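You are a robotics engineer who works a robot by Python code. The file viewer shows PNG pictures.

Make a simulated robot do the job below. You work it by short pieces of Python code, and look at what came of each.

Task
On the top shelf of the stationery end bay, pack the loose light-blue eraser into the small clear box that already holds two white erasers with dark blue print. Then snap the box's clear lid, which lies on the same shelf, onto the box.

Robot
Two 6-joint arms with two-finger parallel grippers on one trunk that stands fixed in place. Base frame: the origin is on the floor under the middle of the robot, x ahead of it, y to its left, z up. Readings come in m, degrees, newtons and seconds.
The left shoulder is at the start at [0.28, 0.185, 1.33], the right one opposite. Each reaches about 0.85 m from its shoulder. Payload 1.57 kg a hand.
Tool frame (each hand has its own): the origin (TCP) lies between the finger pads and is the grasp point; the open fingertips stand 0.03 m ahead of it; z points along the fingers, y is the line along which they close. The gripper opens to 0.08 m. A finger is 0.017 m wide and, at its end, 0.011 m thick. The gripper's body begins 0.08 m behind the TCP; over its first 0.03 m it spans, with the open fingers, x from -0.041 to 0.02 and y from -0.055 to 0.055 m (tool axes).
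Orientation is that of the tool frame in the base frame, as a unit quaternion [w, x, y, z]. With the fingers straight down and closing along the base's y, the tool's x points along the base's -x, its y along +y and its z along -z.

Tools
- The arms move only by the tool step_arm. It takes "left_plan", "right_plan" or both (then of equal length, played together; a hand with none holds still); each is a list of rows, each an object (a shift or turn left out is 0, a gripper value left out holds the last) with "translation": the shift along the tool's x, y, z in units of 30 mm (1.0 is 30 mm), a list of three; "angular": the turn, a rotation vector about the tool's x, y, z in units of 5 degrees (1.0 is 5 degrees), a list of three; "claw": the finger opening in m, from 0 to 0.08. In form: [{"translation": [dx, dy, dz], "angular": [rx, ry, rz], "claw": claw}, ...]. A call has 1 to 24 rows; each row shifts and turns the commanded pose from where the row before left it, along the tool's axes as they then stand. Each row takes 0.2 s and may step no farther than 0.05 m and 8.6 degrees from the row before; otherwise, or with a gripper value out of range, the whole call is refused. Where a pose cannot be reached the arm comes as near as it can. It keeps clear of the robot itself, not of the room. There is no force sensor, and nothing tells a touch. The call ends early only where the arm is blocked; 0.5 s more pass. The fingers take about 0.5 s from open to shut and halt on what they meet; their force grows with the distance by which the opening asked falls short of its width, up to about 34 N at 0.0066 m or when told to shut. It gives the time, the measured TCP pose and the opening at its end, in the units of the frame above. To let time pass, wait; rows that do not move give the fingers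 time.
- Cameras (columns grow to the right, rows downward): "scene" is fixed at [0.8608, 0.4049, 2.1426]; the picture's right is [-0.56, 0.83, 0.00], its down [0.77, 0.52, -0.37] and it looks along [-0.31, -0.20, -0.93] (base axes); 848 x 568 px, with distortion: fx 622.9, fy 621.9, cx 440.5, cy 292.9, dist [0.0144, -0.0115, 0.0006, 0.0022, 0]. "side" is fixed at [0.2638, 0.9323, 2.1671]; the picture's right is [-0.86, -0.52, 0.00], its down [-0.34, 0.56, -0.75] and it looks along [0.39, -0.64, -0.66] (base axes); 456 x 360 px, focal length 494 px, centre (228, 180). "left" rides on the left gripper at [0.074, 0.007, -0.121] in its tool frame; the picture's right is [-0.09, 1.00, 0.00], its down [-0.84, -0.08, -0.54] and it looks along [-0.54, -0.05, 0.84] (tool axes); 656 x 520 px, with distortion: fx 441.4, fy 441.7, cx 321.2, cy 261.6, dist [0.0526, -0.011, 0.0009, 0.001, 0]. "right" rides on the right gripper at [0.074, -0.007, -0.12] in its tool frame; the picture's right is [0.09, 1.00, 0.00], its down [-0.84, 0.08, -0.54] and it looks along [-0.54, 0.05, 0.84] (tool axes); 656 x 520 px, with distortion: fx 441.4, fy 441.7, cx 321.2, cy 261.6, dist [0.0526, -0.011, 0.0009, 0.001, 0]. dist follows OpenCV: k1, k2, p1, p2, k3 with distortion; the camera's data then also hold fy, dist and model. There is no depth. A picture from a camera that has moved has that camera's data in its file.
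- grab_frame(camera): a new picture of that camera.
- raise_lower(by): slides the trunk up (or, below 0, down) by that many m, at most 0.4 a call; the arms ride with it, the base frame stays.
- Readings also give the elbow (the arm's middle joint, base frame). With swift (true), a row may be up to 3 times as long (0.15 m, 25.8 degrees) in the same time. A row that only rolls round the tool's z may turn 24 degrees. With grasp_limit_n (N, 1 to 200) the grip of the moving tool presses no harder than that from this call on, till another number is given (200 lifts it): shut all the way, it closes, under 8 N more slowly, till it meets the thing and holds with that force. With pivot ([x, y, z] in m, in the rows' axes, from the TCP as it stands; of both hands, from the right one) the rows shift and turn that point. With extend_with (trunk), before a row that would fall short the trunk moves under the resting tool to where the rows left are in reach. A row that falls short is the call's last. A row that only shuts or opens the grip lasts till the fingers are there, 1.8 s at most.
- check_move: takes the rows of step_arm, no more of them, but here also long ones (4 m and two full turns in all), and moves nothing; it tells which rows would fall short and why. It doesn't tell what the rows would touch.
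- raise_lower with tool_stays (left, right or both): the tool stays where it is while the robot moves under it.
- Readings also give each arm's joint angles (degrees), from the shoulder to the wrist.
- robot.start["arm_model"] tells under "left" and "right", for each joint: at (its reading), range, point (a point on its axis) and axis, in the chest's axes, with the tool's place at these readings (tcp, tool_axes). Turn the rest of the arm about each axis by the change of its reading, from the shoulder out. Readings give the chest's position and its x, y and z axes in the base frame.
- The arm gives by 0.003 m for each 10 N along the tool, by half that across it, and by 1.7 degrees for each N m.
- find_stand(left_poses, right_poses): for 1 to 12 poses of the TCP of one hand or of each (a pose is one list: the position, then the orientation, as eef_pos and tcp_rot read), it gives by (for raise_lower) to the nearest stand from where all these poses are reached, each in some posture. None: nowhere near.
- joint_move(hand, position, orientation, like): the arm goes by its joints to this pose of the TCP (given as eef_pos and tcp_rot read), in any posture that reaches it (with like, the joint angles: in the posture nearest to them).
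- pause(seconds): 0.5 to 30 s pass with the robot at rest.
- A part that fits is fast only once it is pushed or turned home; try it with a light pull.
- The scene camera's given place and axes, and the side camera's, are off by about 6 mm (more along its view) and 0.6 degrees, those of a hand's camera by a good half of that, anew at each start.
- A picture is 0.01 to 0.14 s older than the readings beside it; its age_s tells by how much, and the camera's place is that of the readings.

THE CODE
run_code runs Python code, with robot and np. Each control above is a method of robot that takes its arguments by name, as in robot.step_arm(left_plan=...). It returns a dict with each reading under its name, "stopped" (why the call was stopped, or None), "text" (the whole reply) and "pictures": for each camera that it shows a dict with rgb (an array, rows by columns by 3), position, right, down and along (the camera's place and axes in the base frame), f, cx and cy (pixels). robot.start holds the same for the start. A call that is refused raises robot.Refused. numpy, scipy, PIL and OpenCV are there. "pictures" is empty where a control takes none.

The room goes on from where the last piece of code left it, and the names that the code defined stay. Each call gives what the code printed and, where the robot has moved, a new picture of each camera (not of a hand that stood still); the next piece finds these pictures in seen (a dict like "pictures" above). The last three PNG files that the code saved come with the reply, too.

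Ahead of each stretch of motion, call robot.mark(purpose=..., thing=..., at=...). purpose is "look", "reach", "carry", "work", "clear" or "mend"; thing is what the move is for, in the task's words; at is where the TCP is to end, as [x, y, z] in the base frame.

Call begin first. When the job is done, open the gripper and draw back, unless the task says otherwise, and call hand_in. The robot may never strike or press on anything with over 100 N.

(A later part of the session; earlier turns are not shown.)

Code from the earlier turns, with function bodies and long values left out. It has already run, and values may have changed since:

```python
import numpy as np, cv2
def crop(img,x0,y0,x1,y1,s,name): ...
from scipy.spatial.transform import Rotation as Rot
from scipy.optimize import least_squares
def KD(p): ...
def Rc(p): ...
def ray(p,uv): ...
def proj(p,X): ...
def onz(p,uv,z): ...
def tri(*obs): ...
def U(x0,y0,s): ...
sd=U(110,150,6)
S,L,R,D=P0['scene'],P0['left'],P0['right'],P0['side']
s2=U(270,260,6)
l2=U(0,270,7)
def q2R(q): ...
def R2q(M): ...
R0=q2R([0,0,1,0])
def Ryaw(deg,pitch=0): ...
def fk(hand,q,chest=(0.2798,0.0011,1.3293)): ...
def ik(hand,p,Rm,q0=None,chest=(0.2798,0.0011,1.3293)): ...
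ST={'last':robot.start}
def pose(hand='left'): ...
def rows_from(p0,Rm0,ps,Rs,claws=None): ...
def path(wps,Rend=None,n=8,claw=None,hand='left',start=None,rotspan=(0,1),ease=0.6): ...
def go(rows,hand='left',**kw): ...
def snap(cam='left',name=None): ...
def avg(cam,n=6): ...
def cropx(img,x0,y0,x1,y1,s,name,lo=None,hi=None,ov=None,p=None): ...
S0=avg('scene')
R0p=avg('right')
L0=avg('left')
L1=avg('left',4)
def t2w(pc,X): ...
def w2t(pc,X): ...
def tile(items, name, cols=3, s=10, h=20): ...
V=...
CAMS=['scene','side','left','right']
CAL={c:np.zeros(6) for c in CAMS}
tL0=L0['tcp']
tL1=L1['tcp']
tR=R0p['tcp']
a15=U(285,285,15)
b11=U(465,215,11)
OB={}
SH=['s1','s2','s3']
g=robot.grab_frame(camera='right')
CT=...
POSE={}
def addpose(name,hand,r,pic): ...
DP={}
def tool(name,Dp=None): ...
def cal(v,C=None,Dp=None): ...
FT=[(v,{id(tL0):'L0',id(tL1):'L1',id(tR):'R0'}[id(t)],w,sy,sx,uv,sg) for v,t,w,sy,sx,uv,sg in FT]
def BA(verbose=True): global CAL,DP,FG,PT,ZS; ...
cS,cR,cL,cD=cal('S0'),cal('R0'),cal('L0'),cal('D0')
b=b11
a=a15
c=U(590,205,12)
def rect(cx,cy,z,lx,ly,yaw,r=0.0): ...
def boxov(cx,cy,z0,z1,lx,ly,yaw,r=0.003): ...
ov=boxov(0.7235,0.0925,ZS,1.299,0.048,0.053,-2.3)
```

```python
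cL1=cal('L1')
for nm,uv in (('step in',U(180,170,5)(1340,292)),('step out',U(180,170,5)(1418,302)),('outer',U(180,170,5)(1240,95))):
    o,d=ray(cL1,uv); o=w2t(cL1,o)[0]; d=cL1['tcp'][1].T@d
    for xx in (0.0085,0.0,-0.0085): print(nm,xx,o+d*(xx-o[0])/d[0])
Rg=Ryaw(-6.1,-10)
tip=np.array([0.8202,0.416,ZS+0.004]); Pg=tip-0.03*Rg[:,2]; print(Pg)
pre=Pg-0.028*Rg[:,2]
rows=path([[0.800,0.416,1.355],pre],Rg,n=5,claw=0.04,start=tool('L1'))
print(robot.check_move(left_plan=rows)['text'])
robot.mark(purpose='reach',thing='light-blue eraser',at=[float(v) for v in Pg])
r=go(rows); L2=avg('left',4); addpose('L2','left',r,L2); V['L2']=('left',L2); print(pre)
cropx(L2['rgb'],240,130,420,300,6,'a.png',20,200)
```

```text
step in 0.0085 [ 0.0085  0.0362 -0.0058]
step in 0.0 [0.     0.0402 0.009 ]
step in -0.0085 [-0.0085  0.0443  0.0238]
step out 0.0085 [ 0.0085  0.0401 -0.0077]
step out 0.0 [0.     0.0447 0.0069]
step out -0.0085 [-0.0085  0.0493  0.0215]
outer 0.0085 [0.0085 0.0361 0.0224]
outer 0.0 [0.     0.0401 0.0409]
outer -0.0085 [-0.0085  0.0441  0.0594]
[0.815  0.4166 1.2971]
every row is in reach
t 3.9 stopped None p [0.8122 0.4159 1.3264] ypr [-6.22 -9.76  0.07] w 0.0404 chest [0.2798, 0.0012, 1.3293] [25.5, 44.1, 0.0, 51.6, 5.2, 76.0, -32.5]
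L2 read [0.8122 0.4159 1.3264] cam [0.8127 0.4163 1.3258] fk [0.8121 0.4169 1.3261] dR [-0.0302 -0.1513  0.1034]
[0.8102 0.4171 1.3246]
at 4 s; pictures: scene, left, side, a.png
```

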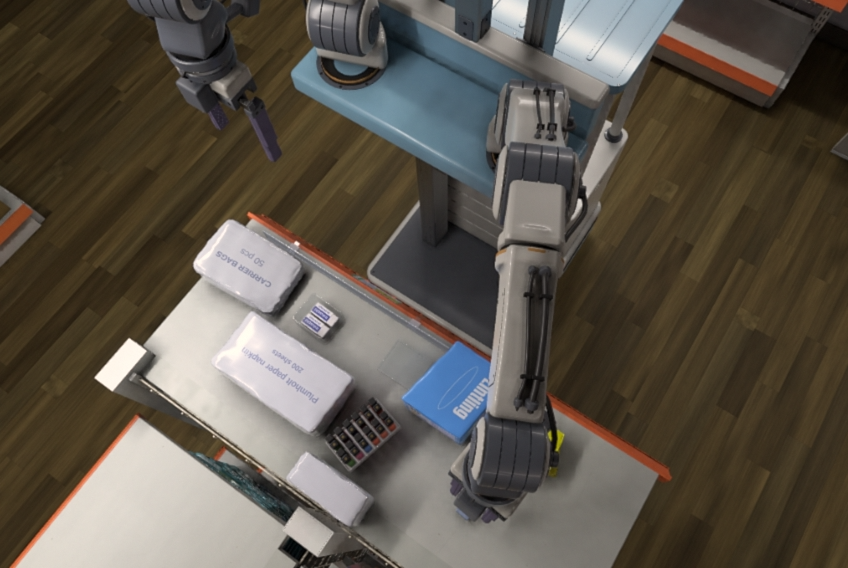

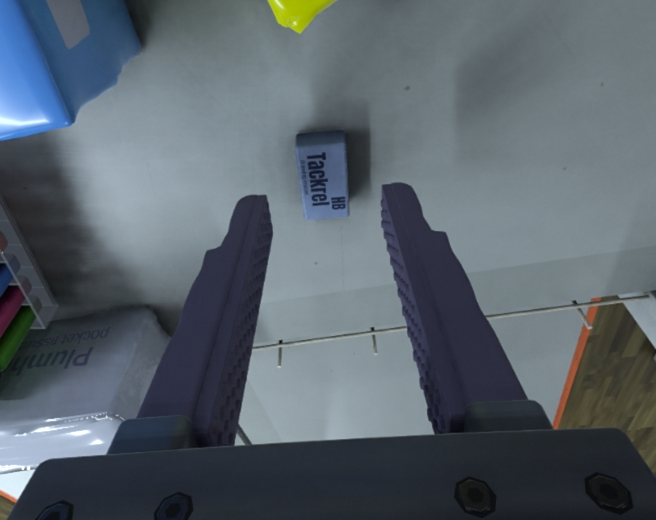

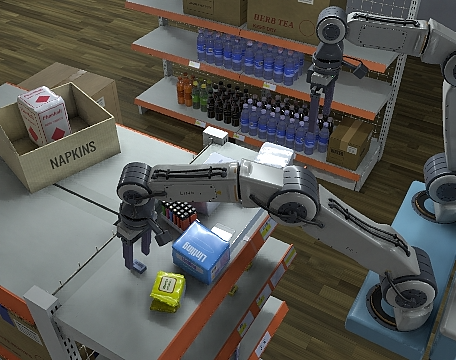

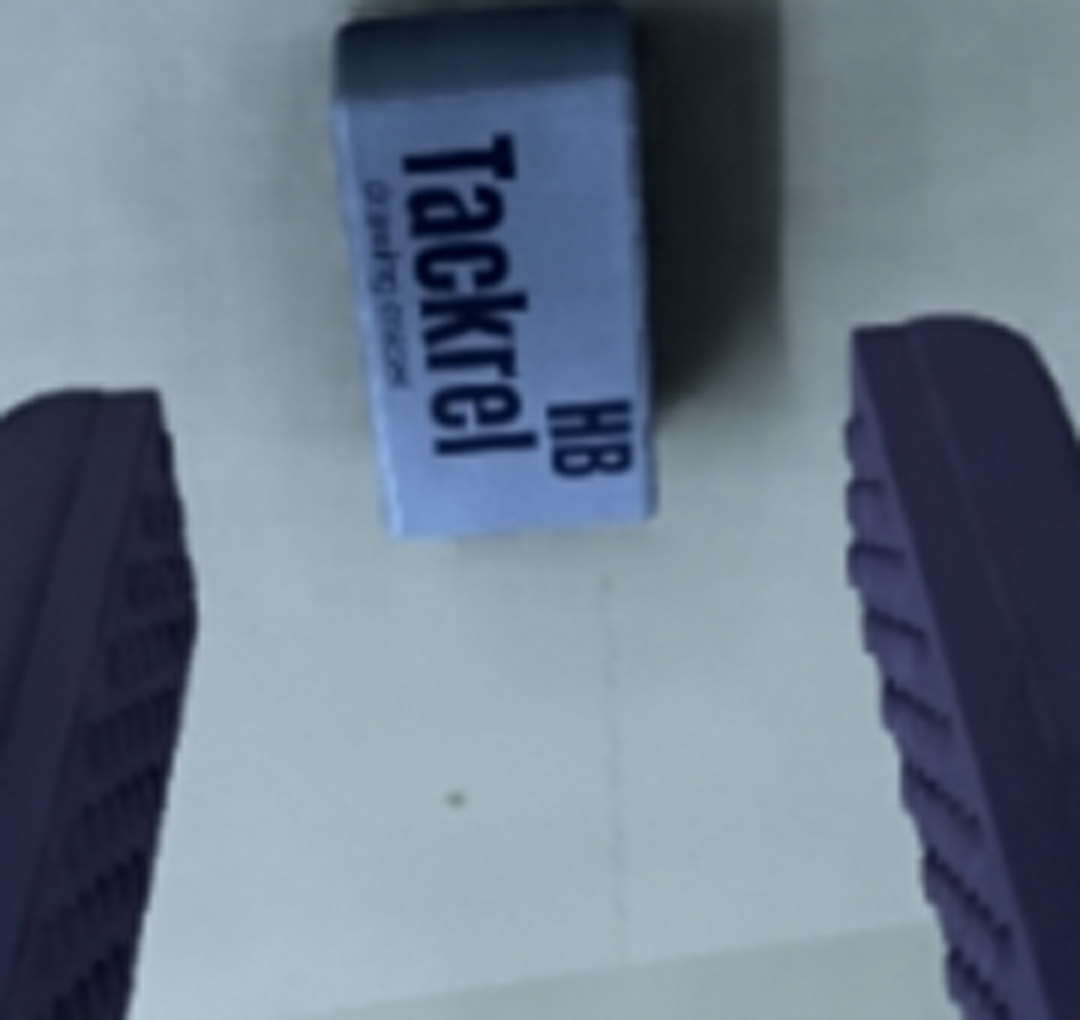

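```python
def speck(p,uv,r=4):
    g=np.array(p['rgb'],np.float32).mean(2); u,v=int(round(uv[0])),int(round(uv[1]))
    gb=cv2.GaussianBlur(g,(0,0),0.7); d=cv2.GaussianBlur(g,(0,0),4)-gb
    w=d[v-r:v+r+1,u-r:u+r+1]; j,i=np.unravel_index(w.argmax(),w.shape); u+=i-r;v+=j-r
    w=d[v-2:v+3,u-2:u+3]; m=w.max(); w=np.clip(w-0.3*m,0,None); yy,xx=np.mgrid[-2:3,-2:3]
    return (float(u+(w*xx).sum()/w.sum()),float(v+(w*yy).sum()/w.sum())),float(m)
a=U(240,130,6)
for k,u in zip(['A','B','C','D','Ab','Bb'],[(328,103),(635,75),(658,520),(388,538),(337,22),(628,2)]): OB[k]['L2']=a(*u)
for k in ('s1','s2'):
    for v in ('L0','L1','L2'):
        uv,m=speck(V[v][1],proj(cal(v),PT[k])[0]); print(k,v,uv,m,OB[k].get(v),proj(cal(v),PT[k])[0]); OB[k][v]=uv
uv,m=speck(L2,(565,169)); X=onz(cal('L2'),uv,ZS); OB['s4']={'L2':uv}; SH.append('s4')
for v in ('L1','S0'):
    u2,m=speck(V[v][1],proj(cal(v),X)[0],3); print(v,u2,m,proj(cal(v),X)[0]); 
    if m>1.5: OB['s4'][v]=u2
FT+=[('L2','L2',.0404,-1,1,a(158,388),.3),('L2','L2',.0404,1,1,a(852,327),.3)]
BA()
```

```text
s1 L0 (402.5992490107226, 362.24805902960424) 3.5618438720703125 (402.6, 362.0) [402.6657 362.0458]
s1 L1 (396.3238680484341, 128.79075802303697) 16.228591918945312 (396.125, 128.625) [396.0586 128.5958]
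s1 L2 (406.98618827917016, 87.71328112321731) 19.243919372558594 None [408.9402  87.5115]
s2 L0 (361.8424976589733, 409.68858460165654) 4.1597900390625 (361.7, 409.9) [361.7579 409.8105]
s2 L1 (319.459197299143, 242.2457876918603) 12.466659545898438 (319.375, 242.25) [319.3655 242.4144]
s2 L2 (315.5483627076978, 262.78667128453105) 17.06769561767578 None [317.1145 262.622 ]
L1 (494.0996194623194, 190.39275982005466) 8.934043884277344 [492.908  190.2985]
S0 (526.5777217977276, 564.6784927934779) 3.08050537109375 [526.1028 564.0999]
ft L0 [-0.05 -0.02] ft L0 [ 0.06 -0.19] ft L1 [ 0.16 -0.11] ft L1 [-0.11  0.21] ft R0 [-0.1 -0.1] ft R0 [0.1  0.27] ft S0 [-0.13 -0.24] ft S0 [0.16 0.17] ft S0 [0.19 0.  ] ft S0 [-0.29  0.5 ] ft S1 [0.28 0.03] ft S1 [0.4  0.18] ft D0 [0.52 0.25] ft D0 [0.24 0.31] ft D1 [-0.23  0.06] ft D1 [0.09 0.04] ft L2 [-0.11 -0.09] ft L2 [-0.01  0.22] 
 S0 {'A': (-0.3, -0.1), 'B': (0.2, 0.1), 'C': (0.4, 0.2), 'D': (-0.4, -0.4), 's1': (0.1, 0.2), 's2': (-0.1, 0.1), 's3': (0.4, -0.2), 'w1': (-0.4, -0.1), 'w2': (-0.1, 0.1), 's4': (-0.1, -0.1)}
 D0 {'w1': (-0.4, -0.0)}
 D1 {'A': (0.2, -0.7), 'B': (-0.4, 0.2), 'C': (-0.1, 0.1), 'D': (0.0, -0.3), 's1': (-0.1, -0.2), 's2': (0.5, 0.6)}
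 L0 {'A': (0.1, -0.2), 'B': (0.1, 0.2), 'C': (-0.2, 0.2), 'D': (-0.3, -0.2), 'Ab': (0.2, -0.1), 'Bb': (-0.1, -0.1), 's1': (0.1, -0.1), 's2': (-0.0, 0.1), 'w2': (0.0, 0.1)}
 L1 {'A': (0.2, -0.3), 'B': (-0.1, -0.1), 'C': (-0.2, 0.1), 'D': (0.2, -0.2), 'Ab': (-0.0, -0.1), 'Bb': (0.0, 0.6), 's1': (-0.1, -0.1), 's2': (-0.0, 0.2), 's4': (0.0, -0.0)}
 R0 {'s3': (-0.1, 0.2), 'w1': (0.1, -0.2), 'w2': (0.1, -0.2)}
 L2 {'A': (0.0, 0.2), 'B': (-0.1, 0.0), 'C': (0.0, -0.1), 'D': (0.2, 0.2), 'Ab': (-0.1, 0.1), 'Bb': (-0.0, -0.3), 's1': (0.0, -0.0), 's2': (0.0, -0.1), 's4': (0.0, 0.0)}
scene [ 0.9364  5.1493 -9.1062] [-0.4589 -0.3208  0.594 ] sd [2.9 3.2 1.3] [0.22 0.2  0.08]
side [2.5268 1.1585 1.6112] [ 0.1866 -0.0843  0.2211] sd [3.1 2.9 3.2] [0.16 0.16 0.16]
left [-1.7838 -0.7219  1.2485] [-0.1703  0.0687 -0.1048] sd [0.3 0.5 0.7] [0.11 0.1  0.07]
right [ 1.1525  2.7825 -4.1732] [ 0.2353 -0.005   0.0732] sd [0.6 0.7 0.8] [0.2  0.17 0.15]
L0 [0.4714 0.386  1.5215] [ 0.1433 -0.0014  0.2889] [-0.0066 -0.0118  0.0115]
L1 [0.7633 0.4118 1.3985] [-0.0332 -0.5023 -0.1047] [-0.0063 -0.0027 -0.0034]
R0 [ 0.6037 -0.0753  1.4855] [-0.2321  0.05   -0.1878] [-0.0049  0.0162  0.0052]
L2 [0.8124 0.4168 1.3261] [0.0921 0.3852 0.01  ] [0.0044 0.0033 0.0107]
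A [0.8014 0.4077 1.2751]
B [0.8031 0.4274 1.2756]
C [0.8384 0.4235 1.2755]
D [0.8367 0.4037 1.2746]
Ab [0.8008 0.4081 1.2653]
Bb [0.8038 0.4275 1.2641]
s1 [0.7923 0.4533 1.2638]
s2 [0.8734 0.4013 1.2638]
s3 [0.6915 0.1737 1.2638]
w1 [0.7047 0.1138 1.2785]
w2 [0.7032 0.0727 1.2783]
s4 [0.8414 0.5171 1.2638]
finger [0.0082 0.0009 0.0301] shelf 1.2638210740264968 +- 0.0011333713686989511 cost 22.352679069321336
at 4 s; pictures: none, as the robot has not moved
```

```python
Ec=np.mean([PT[k] for k in 'ABCD'],0); print(Ec)
p2,R2=tool('L2')
tip=np.array([Ec[0],Ec[1],ZS+0.0038]); Pg=tip-0.03*R2[:,2]; print(Pg)
rows=path([Pg],R2,n=3,start=(p2,R2))+[{'translation':[0,0,0]},{'claw':0.0}]
r=go(rows,grasp_limit_n=12); L3=avg('left',3); addpose('L3','left',r,L3); V['L3']=('left',L3)
cropx(L3['rgb'],240,110,420,290,6,'a.png',20,200)
```

```text
[0.8199 0.4156 1.2752]
[0.8148 0.4161 1.2972]
t 7.0 stopped None p [0.8132 0.4172 1.2991] ypr [ -6.09 -10.11  -0.04] w 0.0194 chest [0.2798, 0.0011, 1.3293] [25.5, 44.3, 0.0, 56.5, 5.6, 70.7, -33.1]
L3 read [0.8132 0.4172 1.2991] cam [0.8126 0.4168 1.2993] fk [0.8135 0.4165 1.2993] dR [0.014  0.1063 0.0105]
at 7 s; pictures: scene, left, side, a.png
```

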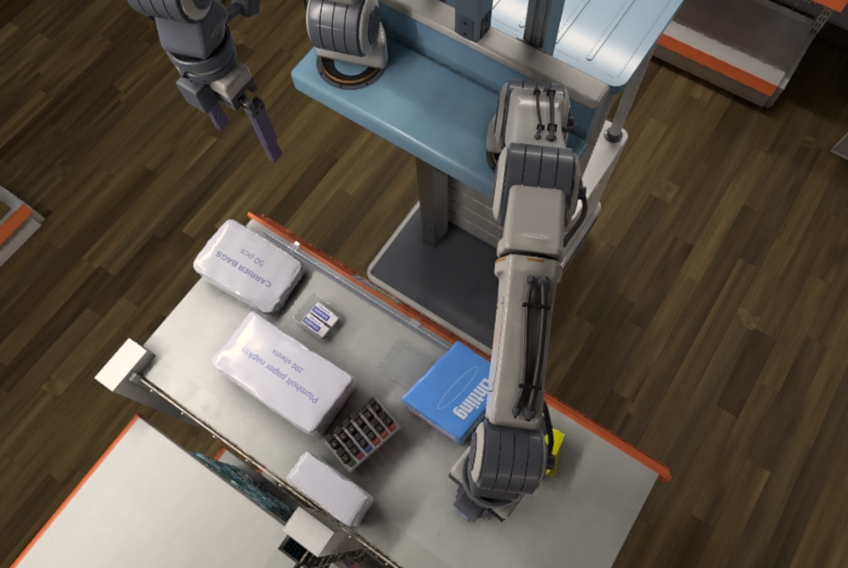

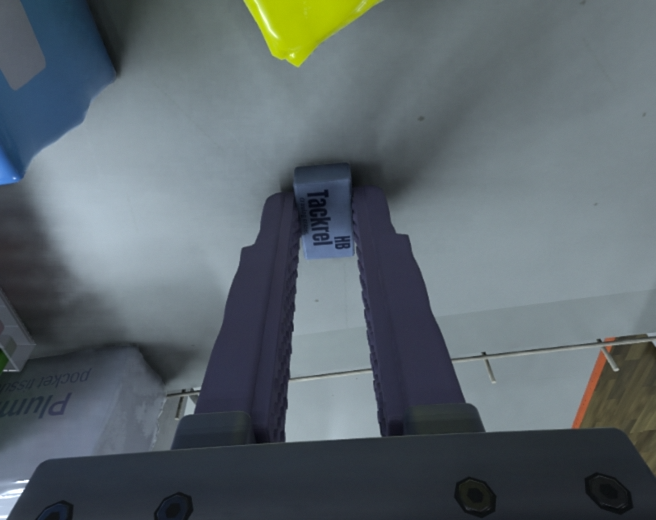

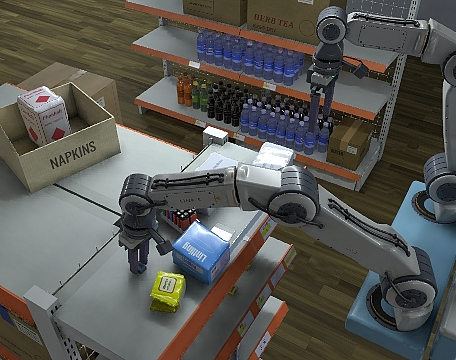

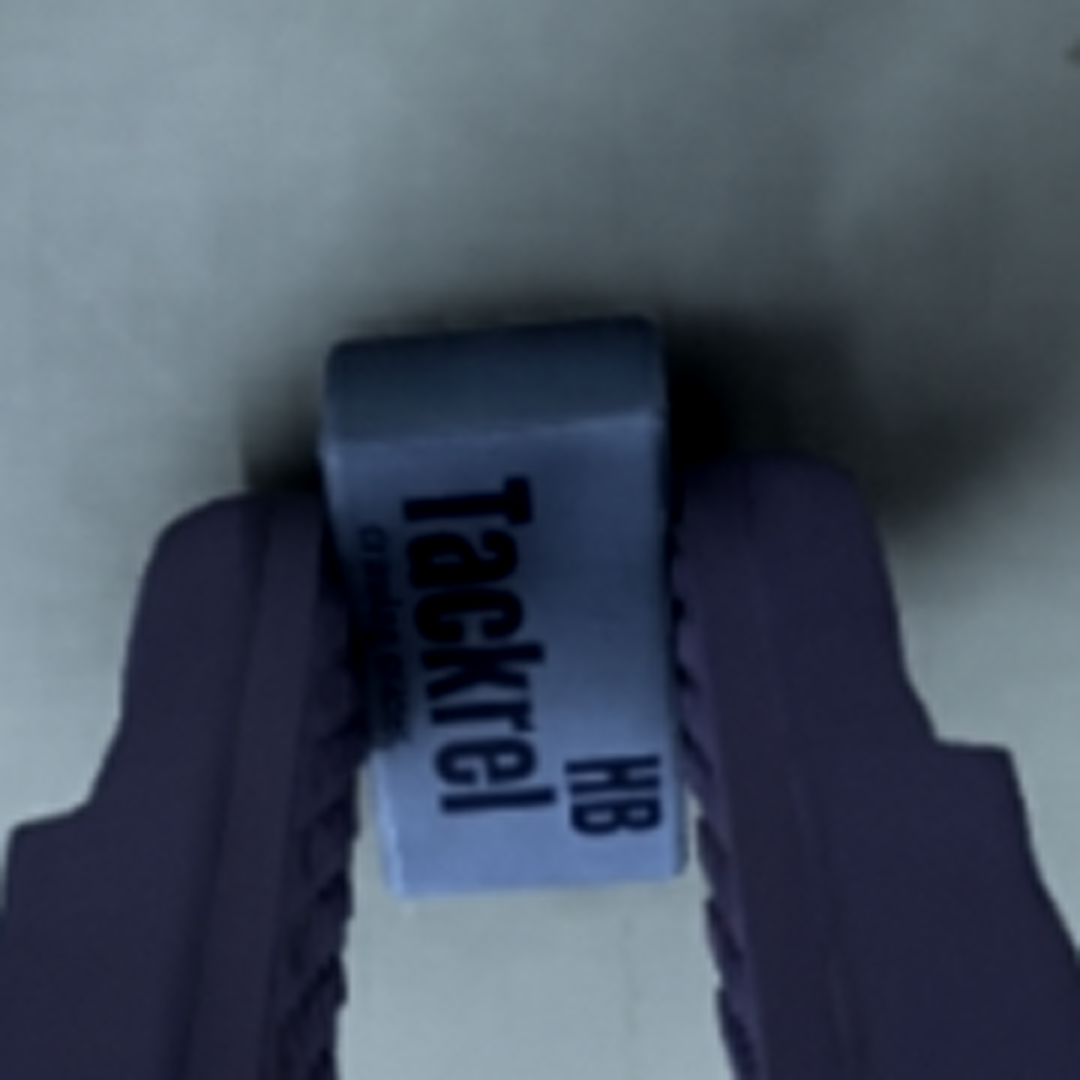

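```python
for k in ('s1','s2','s4'):
    uv,m=speck(L3,proj(cal('L3'),PT[k])[0]); print(k,uv,m,proj(cal('L3'),PT[k])[0])
    if m>3: OB[k]['L3']=uv
BA(False); print(tool('L3')[0])
cS,cR,cL,cD,cL1=cal('S0'),cal('R0'),cal('L0'),cal('D0'),cal('L1')
print('tissue',tri((cS,(402.5,398)),(cL,(234,392))),tri((cS,(458,341)),(cL,(233,313))))
print('napkin',tri((cS,s2(500,705)),(cD,sd(580,303))),tri((cS,(252,311)),(cD,sd(790,75))))
print('lighter',tri((cL1,(42,217)),(cD,sd(433,400))))
print('carrier',tri((cS,(301,265)),(cR,(425,200))),onz(cS,(268,313),1.30),onz(cS,(301,265),1.30))
# eraser in the hand
cL3=cal('L3'); a=U(240,110,6)
EC=np.array([onz(cL3,a(*u),1.2752) for u in [(320,445),(668,415),(688,875),(388,900)]]); print(EC,EC.mean(0))
Et=w2t(cL3,EC.mean(0)-[0,0,0.0114])[0]; print('eraser bottom centre in tool',Et)
```

```text
s1 (420.86491447135273, 118.12602622068206) 15.788650512695312 [419.5173 117.9895]
s2 (316.3435184787082, 300.23771665873136) 17.89532470703125 [315.6857 300.3416]
s4 (595.3015656493702, 203.8490051757118) 13.386489868164062 [593.9846 203.5723]
finger [0.0082 0.0009 0.0301] shelf 1.2638648297511477 +- 0.0010506937085462537 cost 22.760415847474246
[0.8131 0.4166 1.2992]
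tissue (array([0.7582, 0.2679, 1.3226]), [0.001106597768059888, 0.0011065977680599233]) (array([0.6513, 0.2877, 1.3242]), [0.0006065403013361192, 0.0006065403013360498])
napkin (array([0.772 , 0.1971, 1.3245]), [0.0001053819351305811, 0.0001053819351306352]) (array([0.7733, 0.0213, 1.323 ]), [0.00015201134172868625, 0.00015201134172865893])
lighter (array([0.7756, 0.2925, 1.3491]), [0.001240486071433401, 0.001240486071433464])
carrier (array([0.6711, 0.017 , 1.284 ]), [0.0009586004296484356, 0.0009586004296484511]) [0.7603 0.0318 1.3   ] [0.6741 0.025  1.3   ]
[[0.8013 0.4079 1.2752]
 [0.8033 0.4276 1.2752]
 [0.8383 0.4237 1.2752]
 [0.8364 0.404  1.2752]] [0.8198 0.4158 1.2752]
eraser bottom centre in tool [-0.0006 -0.      0.036 ]
at 7 s; pictures: none, as the robot has not moved
```

```python
Rp=Ryaw(-2.5,-10)
box=np.array([0.724,0.0935])
Pp=np.r_[box,1.2795]-Rp@Et; pre=Pp+[0,0,0.05]
print(Pp,pre)
rows=path([[0.805,0.412,1.355],[0.775,0.35,1.408],[0.735,0.20,1.412],[pre[0],pre[1]+0.012,1.39],pre],Rp,n=14,start=tool('L3'))
print(max(np.linalg.norm(r['translation'])*0.03 for r in rows),robot.check_move(left_plan=rows)['text'])
robot.mark(purpose='carry',thing='light-blue eraser',at=[float(v) for v in Pp])
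r=go(rows); L4=avg('left',5); addpose('L4','left',r,L4); V['L4']=('left',L4)
cropx(L4['rgb'],230,70,430,290,5,'a.png',20,200)
cropx(L4['rgb'],500,20,656,220,6,'b.png',60,200)
```

```text
[0.7172 0.0938 1.3149] [0.7172 0.0938 1.3649]
0.039803425508411 every row is in reach
t 10.3 stopped None p [0.7186 0.0957 1.3634] ypr [ -2.53 -10.21  -0.  ] w 0.0194 chest [0.2798, 0.0011, 1.3293] [-12.4, 15.0, 0.0, 92.4, -1.9, 62.6, 10.7]
L4 read [0.7186 0.0957 1.3634] cam [0.7179 0.0942 1.3646] fk [0.718  0.0954 1.3637] dR [-0.0302  0.0648  0.1211]
at 10 s; pictures: scene, left, side, a.png, b.png
```

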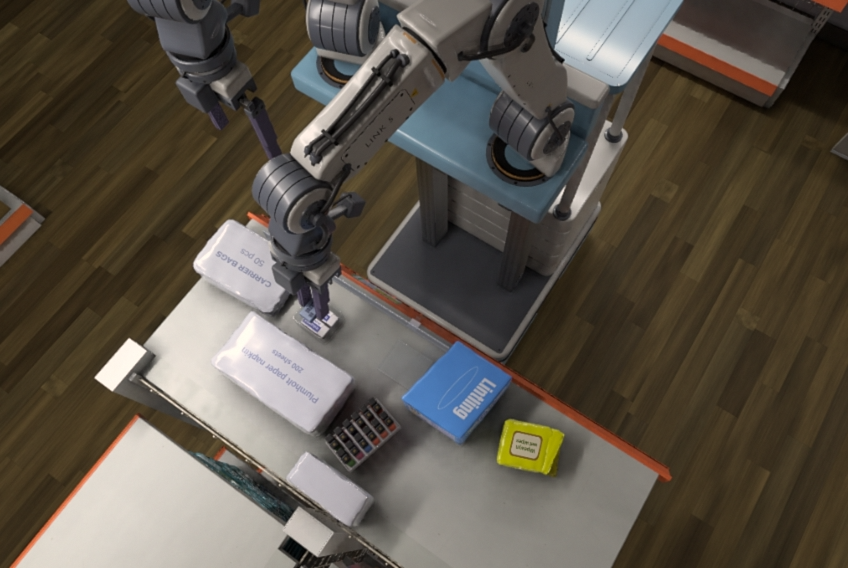

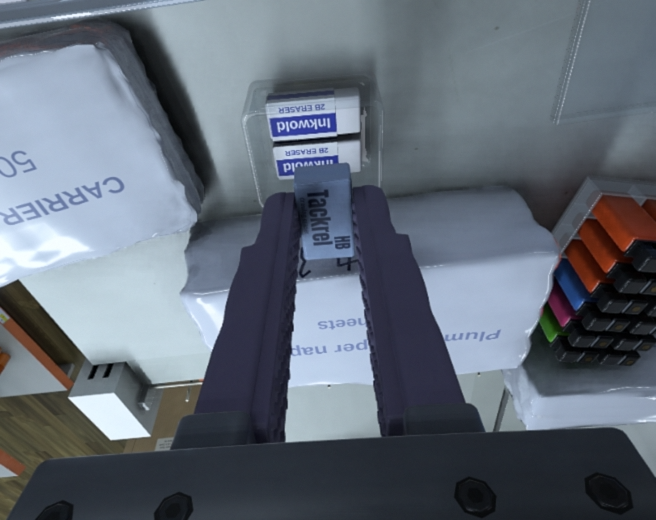

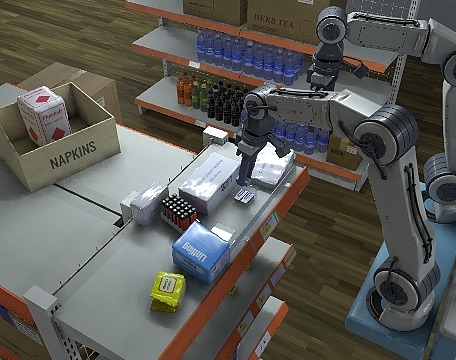

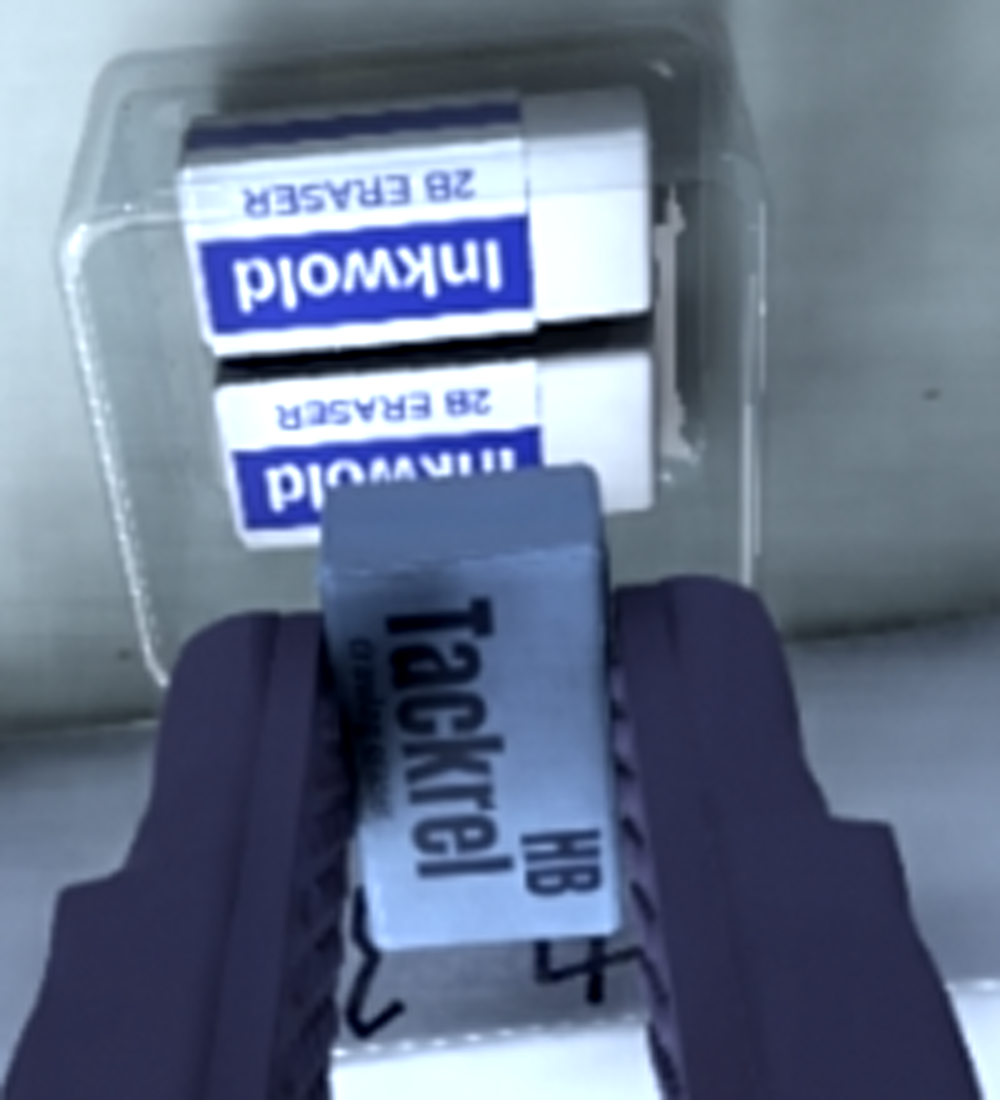

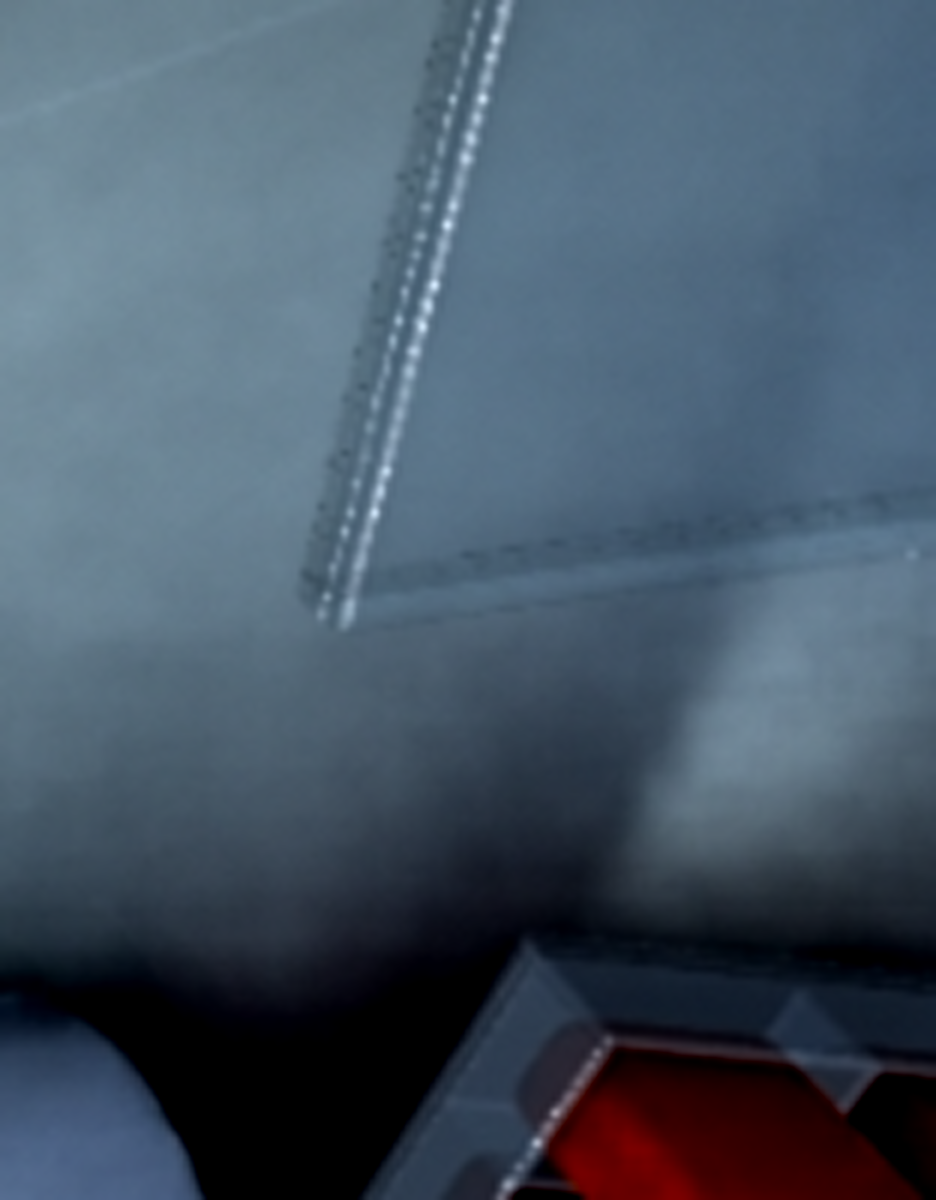

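```python
a=U(230,70,5)
OB['w1']['L4']=a(649,124);OB['w2']['L4']=a(179,168)
OB['b1']={'L4':a(527,213),'R0':b11(539,351),'S0':a15(680,480)}
OB['b2']={'L4':a(532,306),'R0':b11(495,450),'S0':a15(622,547)}
OB['b3']={'L4':a(199,243),'S0':a15(455,315)}
OB['b4']={'L4':a(213,336),'S0':a15(400,375)}
OB['w3']={'L4':a(650,345),'R0':b11(592,522),'S0':a15(675,655)}
OB['w4']={'L4':a(654,507),'S0':a15(555,788)}
OB['w5']={'L4':a(243,550),'S0':a15(238,545)}
uv,m=speck(L4,proj(cal('L4'),PT['s3'])[0]);print(uv,m,proj(cal('L4'),PT['s3']));OB['s3']['L4']=uv
uv,m=speck(L4,a(932,393));X=onz(cal('L4'),uv,ZS);print('s5',uv,m,X); OB['s5']={'L4':uv}
for v in('R0','S0'):
    u2,m=speck(V[v][1],proj(cal(v),X)[0],3); print(v,u2,m,proj(cal(v),X)[0])
del OB['s5']
BA()
```

```text
(496.34978444174453, 27.732784709135622) 18.792282104492188 [[498.7694  25.3597]]
s5 (415.8578045573231, 148.39090582793398) 11.32708740234375 [0.7437 0.1406 1.2639]
R0 (533.3663130777276, 272.794450857941) 5.0990142822265625 [535.8367 271.7837]
S0 (334.7727112730642, 354.73235965474873) 2.6756362915039062 [339.106  350.3293]
ft L0 [-0.06 -0.04] ft L0 [ 0.06 -0.17] ft L1 [ 0.15 -0.12] ft L1 [-0.11  0.23] ft R0 [-0.09 -0.06] ft R0 [0.13 0.18] ft S0 [-0.03 -0.21] ft S0 [0.26 0.21] ft S0 [0.16 0.06] ft S0 [-0.3   0.55] ft S1 [0.26 0.02] ft S1 [0.41 0.16] ft D0 [0.55 0.29] ft D0 [0.27 0.34] ft D1 [-0.19  0.06] ft D1 [0.12 0.03] ft L2 [-0.11 -0.1 ] ft L2 [-0.01  0.23] 
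 S0 {'A': (-0.3, -0.1), 'B': (0.3, 0.1), 'C': (0.4, 0.2), 'D': (-0.4, -0.4), 's1': (0.2, 0.2), 's2': (-0.1, 0.1), 's3': (0.2, -0.1), 'w1': (-0.5, 0.2), 'w2': (-0.2, 0.3), 's4': (-0.0, -0.0), 'b1': (0.2, -0.3), 'b2': (0.1, -0.2), 'b3': (-0.1, -0.0), 'b4': (-0.3, -0.1), 'w3': (-0.1, -0.1), 'w4': (0.3, 0.1), 'w5': (0.1, 0.0)}
 D0 {'w1': (-0.5, -0.1)}
 D1 {'A': (0.2, -0.6), 'B': (-0.4, 0.2), 'C': (-0.1, 0.1), 'D': (0.0, -0.3), 's1': (-0.1, -0.2), 's2': (0.5, 0.6)}
 L0 {'A': (0.1, -0.2), 'B': (0.1, 0.2), 'C': (-0.2, 0.2), 'D': (-0.3, -0.2), 'Ab': (0.2, -0.1), 'Bb': (-0.1, -0.1), 's1': (0.2, -0.1), 's2': (-0.1, 0.1), 'w2': (0.0, 0.2)}
 L1 {'A': (0.1, -0.3), 'B': (-0.1, -0.1), 'C': (-0.2, 0.1), 'D': (0.2, -0.2), 'Ab': (-0.0, -0.1), 'Bb': (0.0, 0.6), 's1': (-0.1, -0.0), 's2': (-0.0, 0.1), 's4': (0.1, 0.0)}
 R0 {'s3': (-0.0, 0.1), 'w1': (0.3, -0.1), 'w2': (0.2, -0.3), 'b1': (-0.3, 0.5), 'b2': (-0.2, 0.1), 'w3': (0.0, -0.4)}
 L2 {'A': (0.0, 0.2), 'B': (-0.1, 0.0), 'C': (0.0, -0.1), 'D': (0.2, 0.2), 'Ab': (-0.1, 0.1), 'Bb': (-0.0, -0.3), 's1': (0.0, 0.0), 's2': (-0.0, -0.2), 's4': (0.1, 0.1)}
 L3 {'s1': (-0.1, -0.0), 's2': (0.1, 0.1), 's4': (-0.1, -0.1)}
 L4 {'s3': (-0.0, 0.0), 'w1': (-0.1, -0.1), 'w2': (-0.1, -0.0), 'b1': (0.1, -0.2), 'b2': (0.1, -0.0), 'b3': (0.0, -0.0), 'b4': (0.1, -0.0), 'w3': (0.1, 0.2), 'w4': (-0.1, 0.1), 'w5': (-0.0, 0.0)}
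scene [ 1.7712  4.85   -9.5191] [-0.4806 -0.386   0.5811] sd [2.7 3.1 1.2] [0.21 0.18 0.08]
side [2.8719 1.4657 1.4629] [ 0.2085 -0.114   0.1874] sd [3.2 2.9 3.1] [0.15 0.17 0.16]
left [-1.8004 -0.732   1.2384] [-0.1775  0.0763 -0.1143] sd [0.3 0.5 0.7] [0.1  0.09 0.07]
right [ 1.3937  2.673  -4.2021] [ 0.1901 -0.09    0.0935] sd [0.5 0.7 0.8] [0.17 0.14 0.14]
L0 [0.4714 0.386  1.5215] [ 0.1515 -0.0101  0.3136] [-0.0114 -0.0101  0.0181]
L1 [0.7634 0.4118 1.3986] [ 0.0121 -0.4241 -0.0555] [-0.0025 -0.0037 -0.0054]
R0 [ 0.6038 -0.0755  1.4856] [-0.0952 -0.1361 -0.1153] [-0.0087  0.013  -0.001 ]
L2 [0.8125 0.4169 1.3262] [0.1559 0.4821 0.0606] [0.0095 0.0042 0.0064]
L3 [0.8131 0.4165 1.2992] [ 0.0244 -0.2764 -0.0801] [-0.0117 -0.0036  0.0092]
L4 [0.7179 0.0954 1.3638] [-0.2654  0.3339 -0.1115] [ 0.007   0.0028 -0.0029]
A [0.8015 0.4078 1.2751]
B [0.8032 0.4275 1.2756]
C [0.8386 0.4236 1.2754]
D [0.8369 0.4038 1.2746]
Ab [0.8009 0.4082 1.2653]
Bb [0.8039 0.4275 1.2641]
s1 [0.7924 0.4534 1.2638]
s2 [0.8735 0.4013 1.2638]
s3 [0.692  0.1732 1.2637]
w1 [0.7054 0.1135 1.2783]
w2 [0.7037 0.0724 1.278 ]
s4 [0.8415 0.5172 1.2638]
b1 [0.7115 0.1023 1.2789]
b2 [0.7203 0.1018 1.279 ]
b3 [0.7104 0.0728 1.2787]
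b4 [0.7187 0.0724 1.28  ]
w3 [0.7265 0.1123 1.2777]
w4 [0.7437 0.1114 1.2779]
w5 [0.7414 0.0706 1.2802]
finger [0.0082 0.0009 0.0301] shelf 1.2637735310730378 +- 0.0009853052754577563 cost 27.464055430899702
at 10 s; pictures: none, as the robot has not moved
```

```python
cS,cR,cL,cL4=cal('S0'),cal('R0'),cal('L0'),cal('L4')
ov=boxov(0.7237,0.0935,ZS,1.2975,0.049,0.056,-2.4,0.004)
cropx(L4['rgb'],230,65,400,225,7,'a.png',50,200,ov,cL4)
cropx(L4['rgb'],230,65,400,225,7,'b.png',70,170)
cropx(R0p['rgb'],465,215,560,305,9,'c.png',40,170,ov,cR)
```

```text
at 10 s; pictures: a.png, b.png, c.png
```

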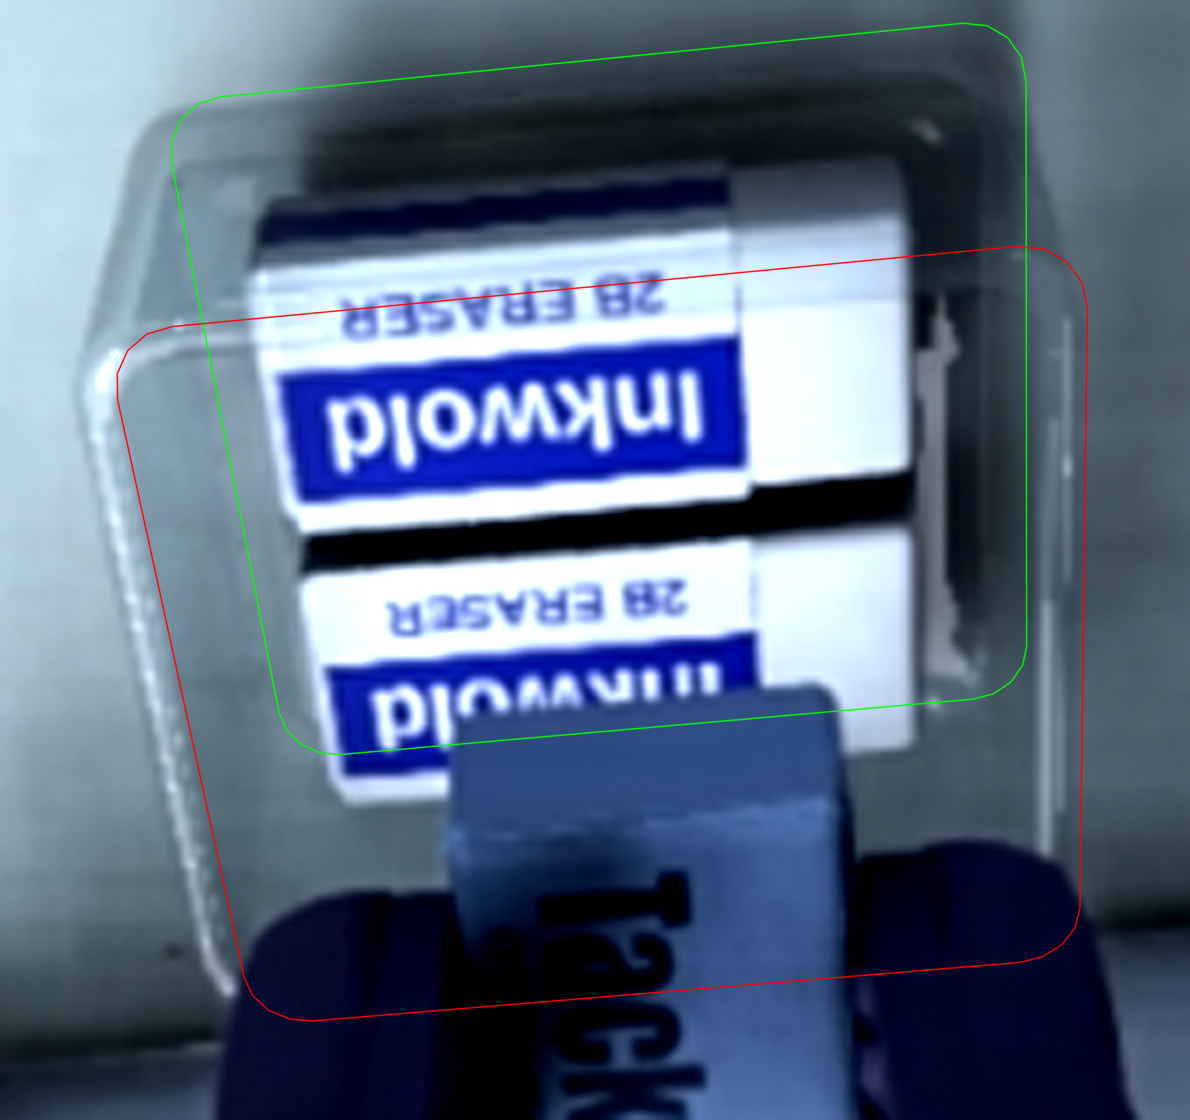

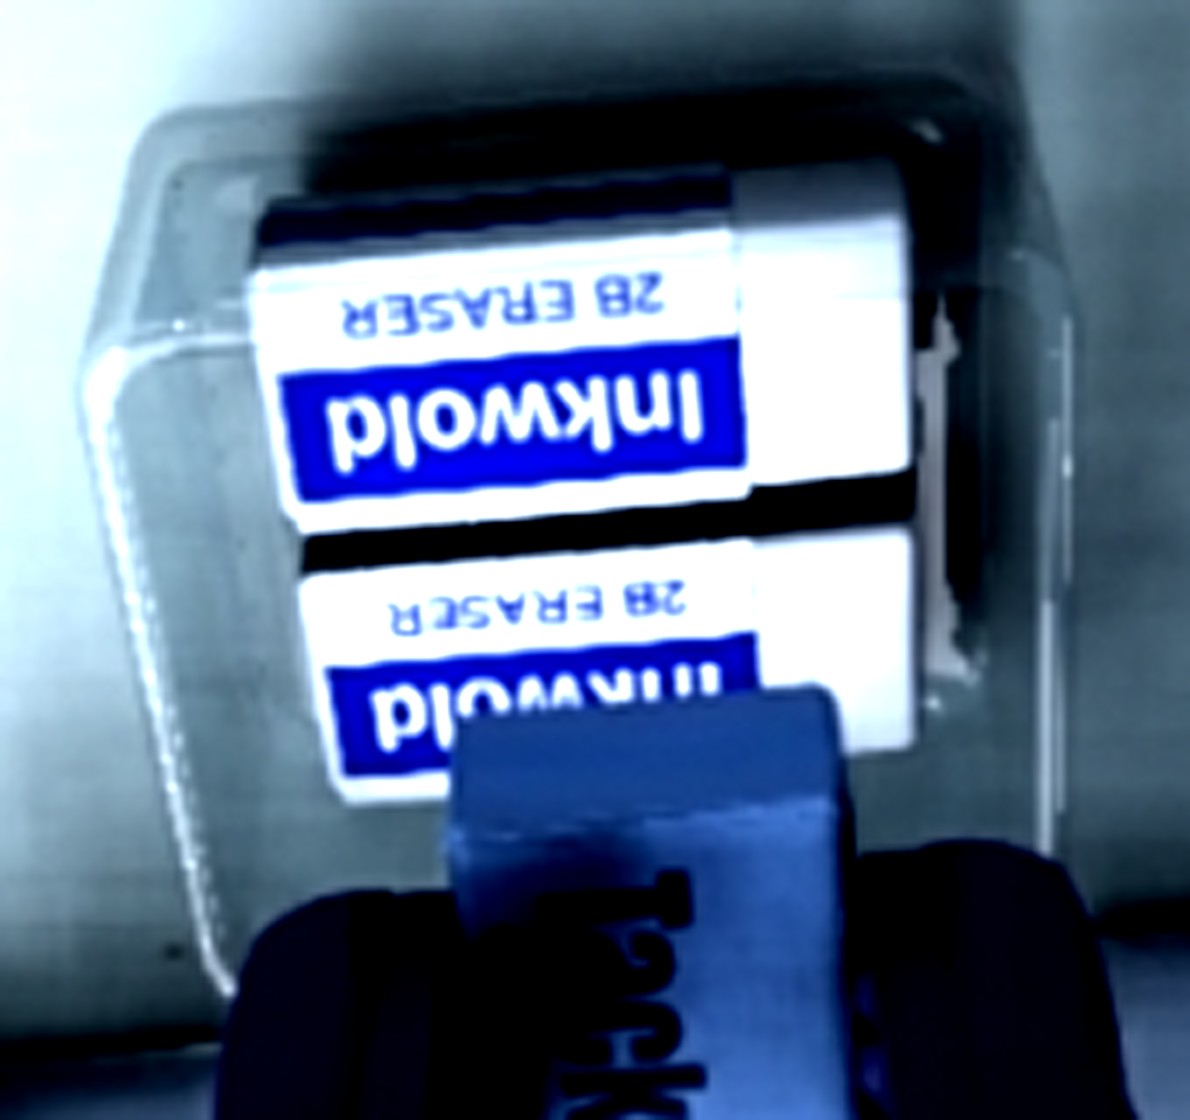

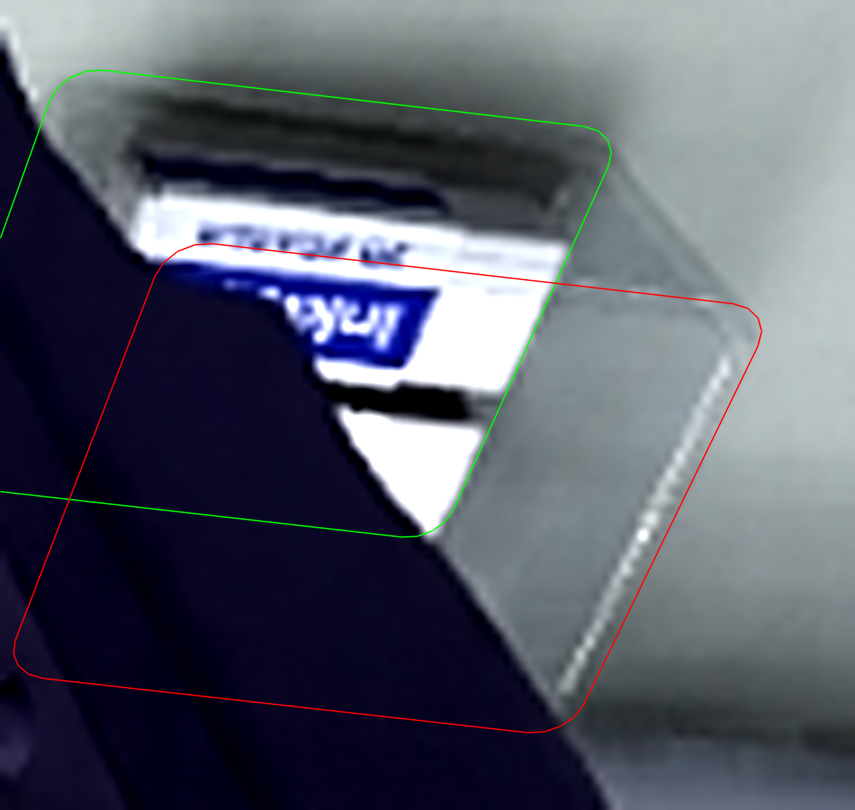

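```python
a7=U(230,65,7); b9=U(465,215,9); l9=U(20,310,9); s12=U(285,285,12)
# view, uv, side ('x'/'y', sign), inset from outer (m)
RIM=[('L4',a7(83,400),'y',-1,0),('L4',a7(200,960),'y',-1,0),('L4',a7(118,400),'y',-1,1),('L4',a7(232,960),'y',-1,1),
('L4',a7(1078,340),'y',1,0),('L4',a7(1067,830),'y',1,0),('L4',a7(1045,350),'y',1,1),('L4',a7(1035,850),'y',1,1),
('L4',a7(200,315),'x',-1,0),('L4',a7(990,250),'x',-1,0),('L4',a7(200,355),'x',-1,1),('L4',a7(880,297),'x',-1,1),
('R0',b9(725,368),'y',1,.75),('R0',b9(567,690),'y',1,.75),('R0',b9(640,292),'x',-1,.5),('R0',b9(706,301),'x',-1,.5),
('L0',l9(188,472),'y',-1,.5),('L0',l9(250,580),'y',-1,.5),('L0',l9(310,338),'x',-1,.5),('L0',l9(346,625),'x',1,.7),
('S0',s12(232,210),'y',-1,.3),('S0',s12(184,269),'y',-1,.3),('S0',s12(438,148),'x',-1,.3),('S0',s12(498,210),'x',-1,.8),('S0',s12(140,440),'x',1,.3),('S0',s12(380,615),'x',1,.3)]
def fitrim(obs,x0,verbose=True):
    Q={v:cal(v) for v in set(o[0] for o in obs)}
    def f(x):
        cx,cy,z,lx,ly,yaw,t=x; Rz=Rot.from_euler('z',yaw,degrees=True).as_matrix(); res=[]
        for v,uv,ax,sg,ins in obs:
            X=onz(Q[v],uv,z); l=Rz.T@(X-[cx,cy,z]); dist=np.linalg.norm(X-Q[v]['position'])
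            e=(sg*l[0]-(lx/2-ins*t)) if ax=='x' else (sg*l[1]-(ly/2-ins*t))
            res.append(e/dist*Q[v]['f'])
        return np.array(res)
    s=least_squares(f,x0,x_scale=[.001]*5+[1,.001])
    if verbose: print(s.x,s.fun.round(1))
    return s.x
BX=fitrim(RIM,[0.7237,0.092,1.2975,0.05,0.057,-2.5,0.002])
```

```text
[ 0.7237  0.092   1.2977  0.0499  0.0577 -3.0621  0.0021] [-0.4  0.1 -0.2  0.1 -0.2 -0.2  0.3 -0.1 -0.1 -0.2 -0.6 -0.3 -0.   0.2
  1.1  1.1  0.6  0.1  0.  -0.5  0.3  0.1  0.5 -0.1  0.4  0.2]
at 10 s; pictures: none, as the robot has not moved
```

```python
def TT(p,Rm): T=np.eye(4);T[:3,:3]=Rm;T[:3,3]=p;return T
Tc=TT([0.4714,0.386,1.5215],R0)
for (pa,Ra),(pb,Rb),nm in [(([0.4714,0.3851,1.5208],R0),([0.765,0.412,1.40],Ryaw(0,-10)),'L1'),(([0.7634,0.4121,1.3985],tool('L1')[1]),([0.8102,0.4171,1.3246],Rg),'L2'),((p2,R2),(Pg,R2),'L3'),(tool('L3'),(pre,Rp),'L4')]:
    Tc=Tc@np.linalg.inv(TT(pa,Ra))@TT(pb,Rb)
    print(nm,Tc[:3,3],(tool(nm)[0]-Tc[:3,3])*1000,np.degrees(Rot.from_matrix(tool(nm)[1]@Tc[:3,:3].T).as_rotvec()))
CMD=[Tc[:3,3].copy(),Tc[:3,:3].copy()]
def go(rows,hand='left',**kw):
    r=robot.step_arm(**{hand+'_plan':rows},**kw); ST['last']=r
    for row in rows:
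        CMD[0]=CMD[0]+CMD[1]@np.array(row.get('translation',[0,0,0]))*0.03
        CMD[1]=CMD[1]@Rot.from_rotvec(np.radians(np.array(row.get('angular',[0,0,0]),float)*5)).as_matrix()
    p,Rm=pose(hand)
    print('t',r['time'],'stopped',r['stopped'],'p',p,'cmd',CMD[0],'ypr',Rot.from_matrix(Rm@R0.T).as_euler('ZYX',degrees=True).round(2),'cmd',Rot.from_matrix(CMD[1]@R0.T).as_euler('ZYX',degrees=True).round(2),'w',r[hand+'_gripper_width'],'chest',r['chest position'],r[hand+'_joint angles'])
    return r
def look(name,n=5):
    p=avg('left',n); addpose(name,'left',ST['last'],p); V[name]=('left',p); return p
Rp=Ryaw(-3,-10)
Pp=np.r_[BX[:2],1.2788]-Rp@Et; print(Pp)
rows=path([Pp+[0,-0.0003,0.028],Pp+[0,-0.0003,0]],Rp,n=5,start=tuple(CMD),rotspan=(0,0.5))
r=go(rows); L5=look('L5')
cropx(L5['rgb'],225,100,435,320,5,'a.png',20,200)
```

```text
L1 [0.765  0.4129 1.4007] [-1.6062 -1.0525 -2.1319] [-0.0025  0.1263 -0.0054]
L2 [0.812  0.4179 1.3269] [ 0.5497 -1.0499 -0.7514] [ 0.0717  0.2087 -0.0023]
L3 [0.8144 0.4172 1.298 ] [-1.2856 -0.6461  1.1822] [-0.0474  0.1231  0.013 ]
L4 [0.7183 0.0945 1.3632] [-0.3513  0.9765  0.5719] [-0.0838 -0.0215  0.1002]
[0.7169 0.0924 1.3142]
t 11.6 stopped None p [0.7159 0.0931 1.3143] cmd [0.7169 0.0921 1.3142] ypr [ -3.1  -10.1   -0.07] cmd [ -3. -10.   0.] w 0.0194 chest [0.2797, 0.0011, 1.3294] [-12.7, 17.0, 0.0, 99.4, -2.0, 53.5, 10.7]
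L5 read [0.7159 0.0931 1.3143] cam [0.7165 0.0927 1.3147] fk [0.7167 0.093  1.315 ] dR [-0.0004 -0.1467  0.1606]
at 12 s; pictures: scene, left, side, a.png
```

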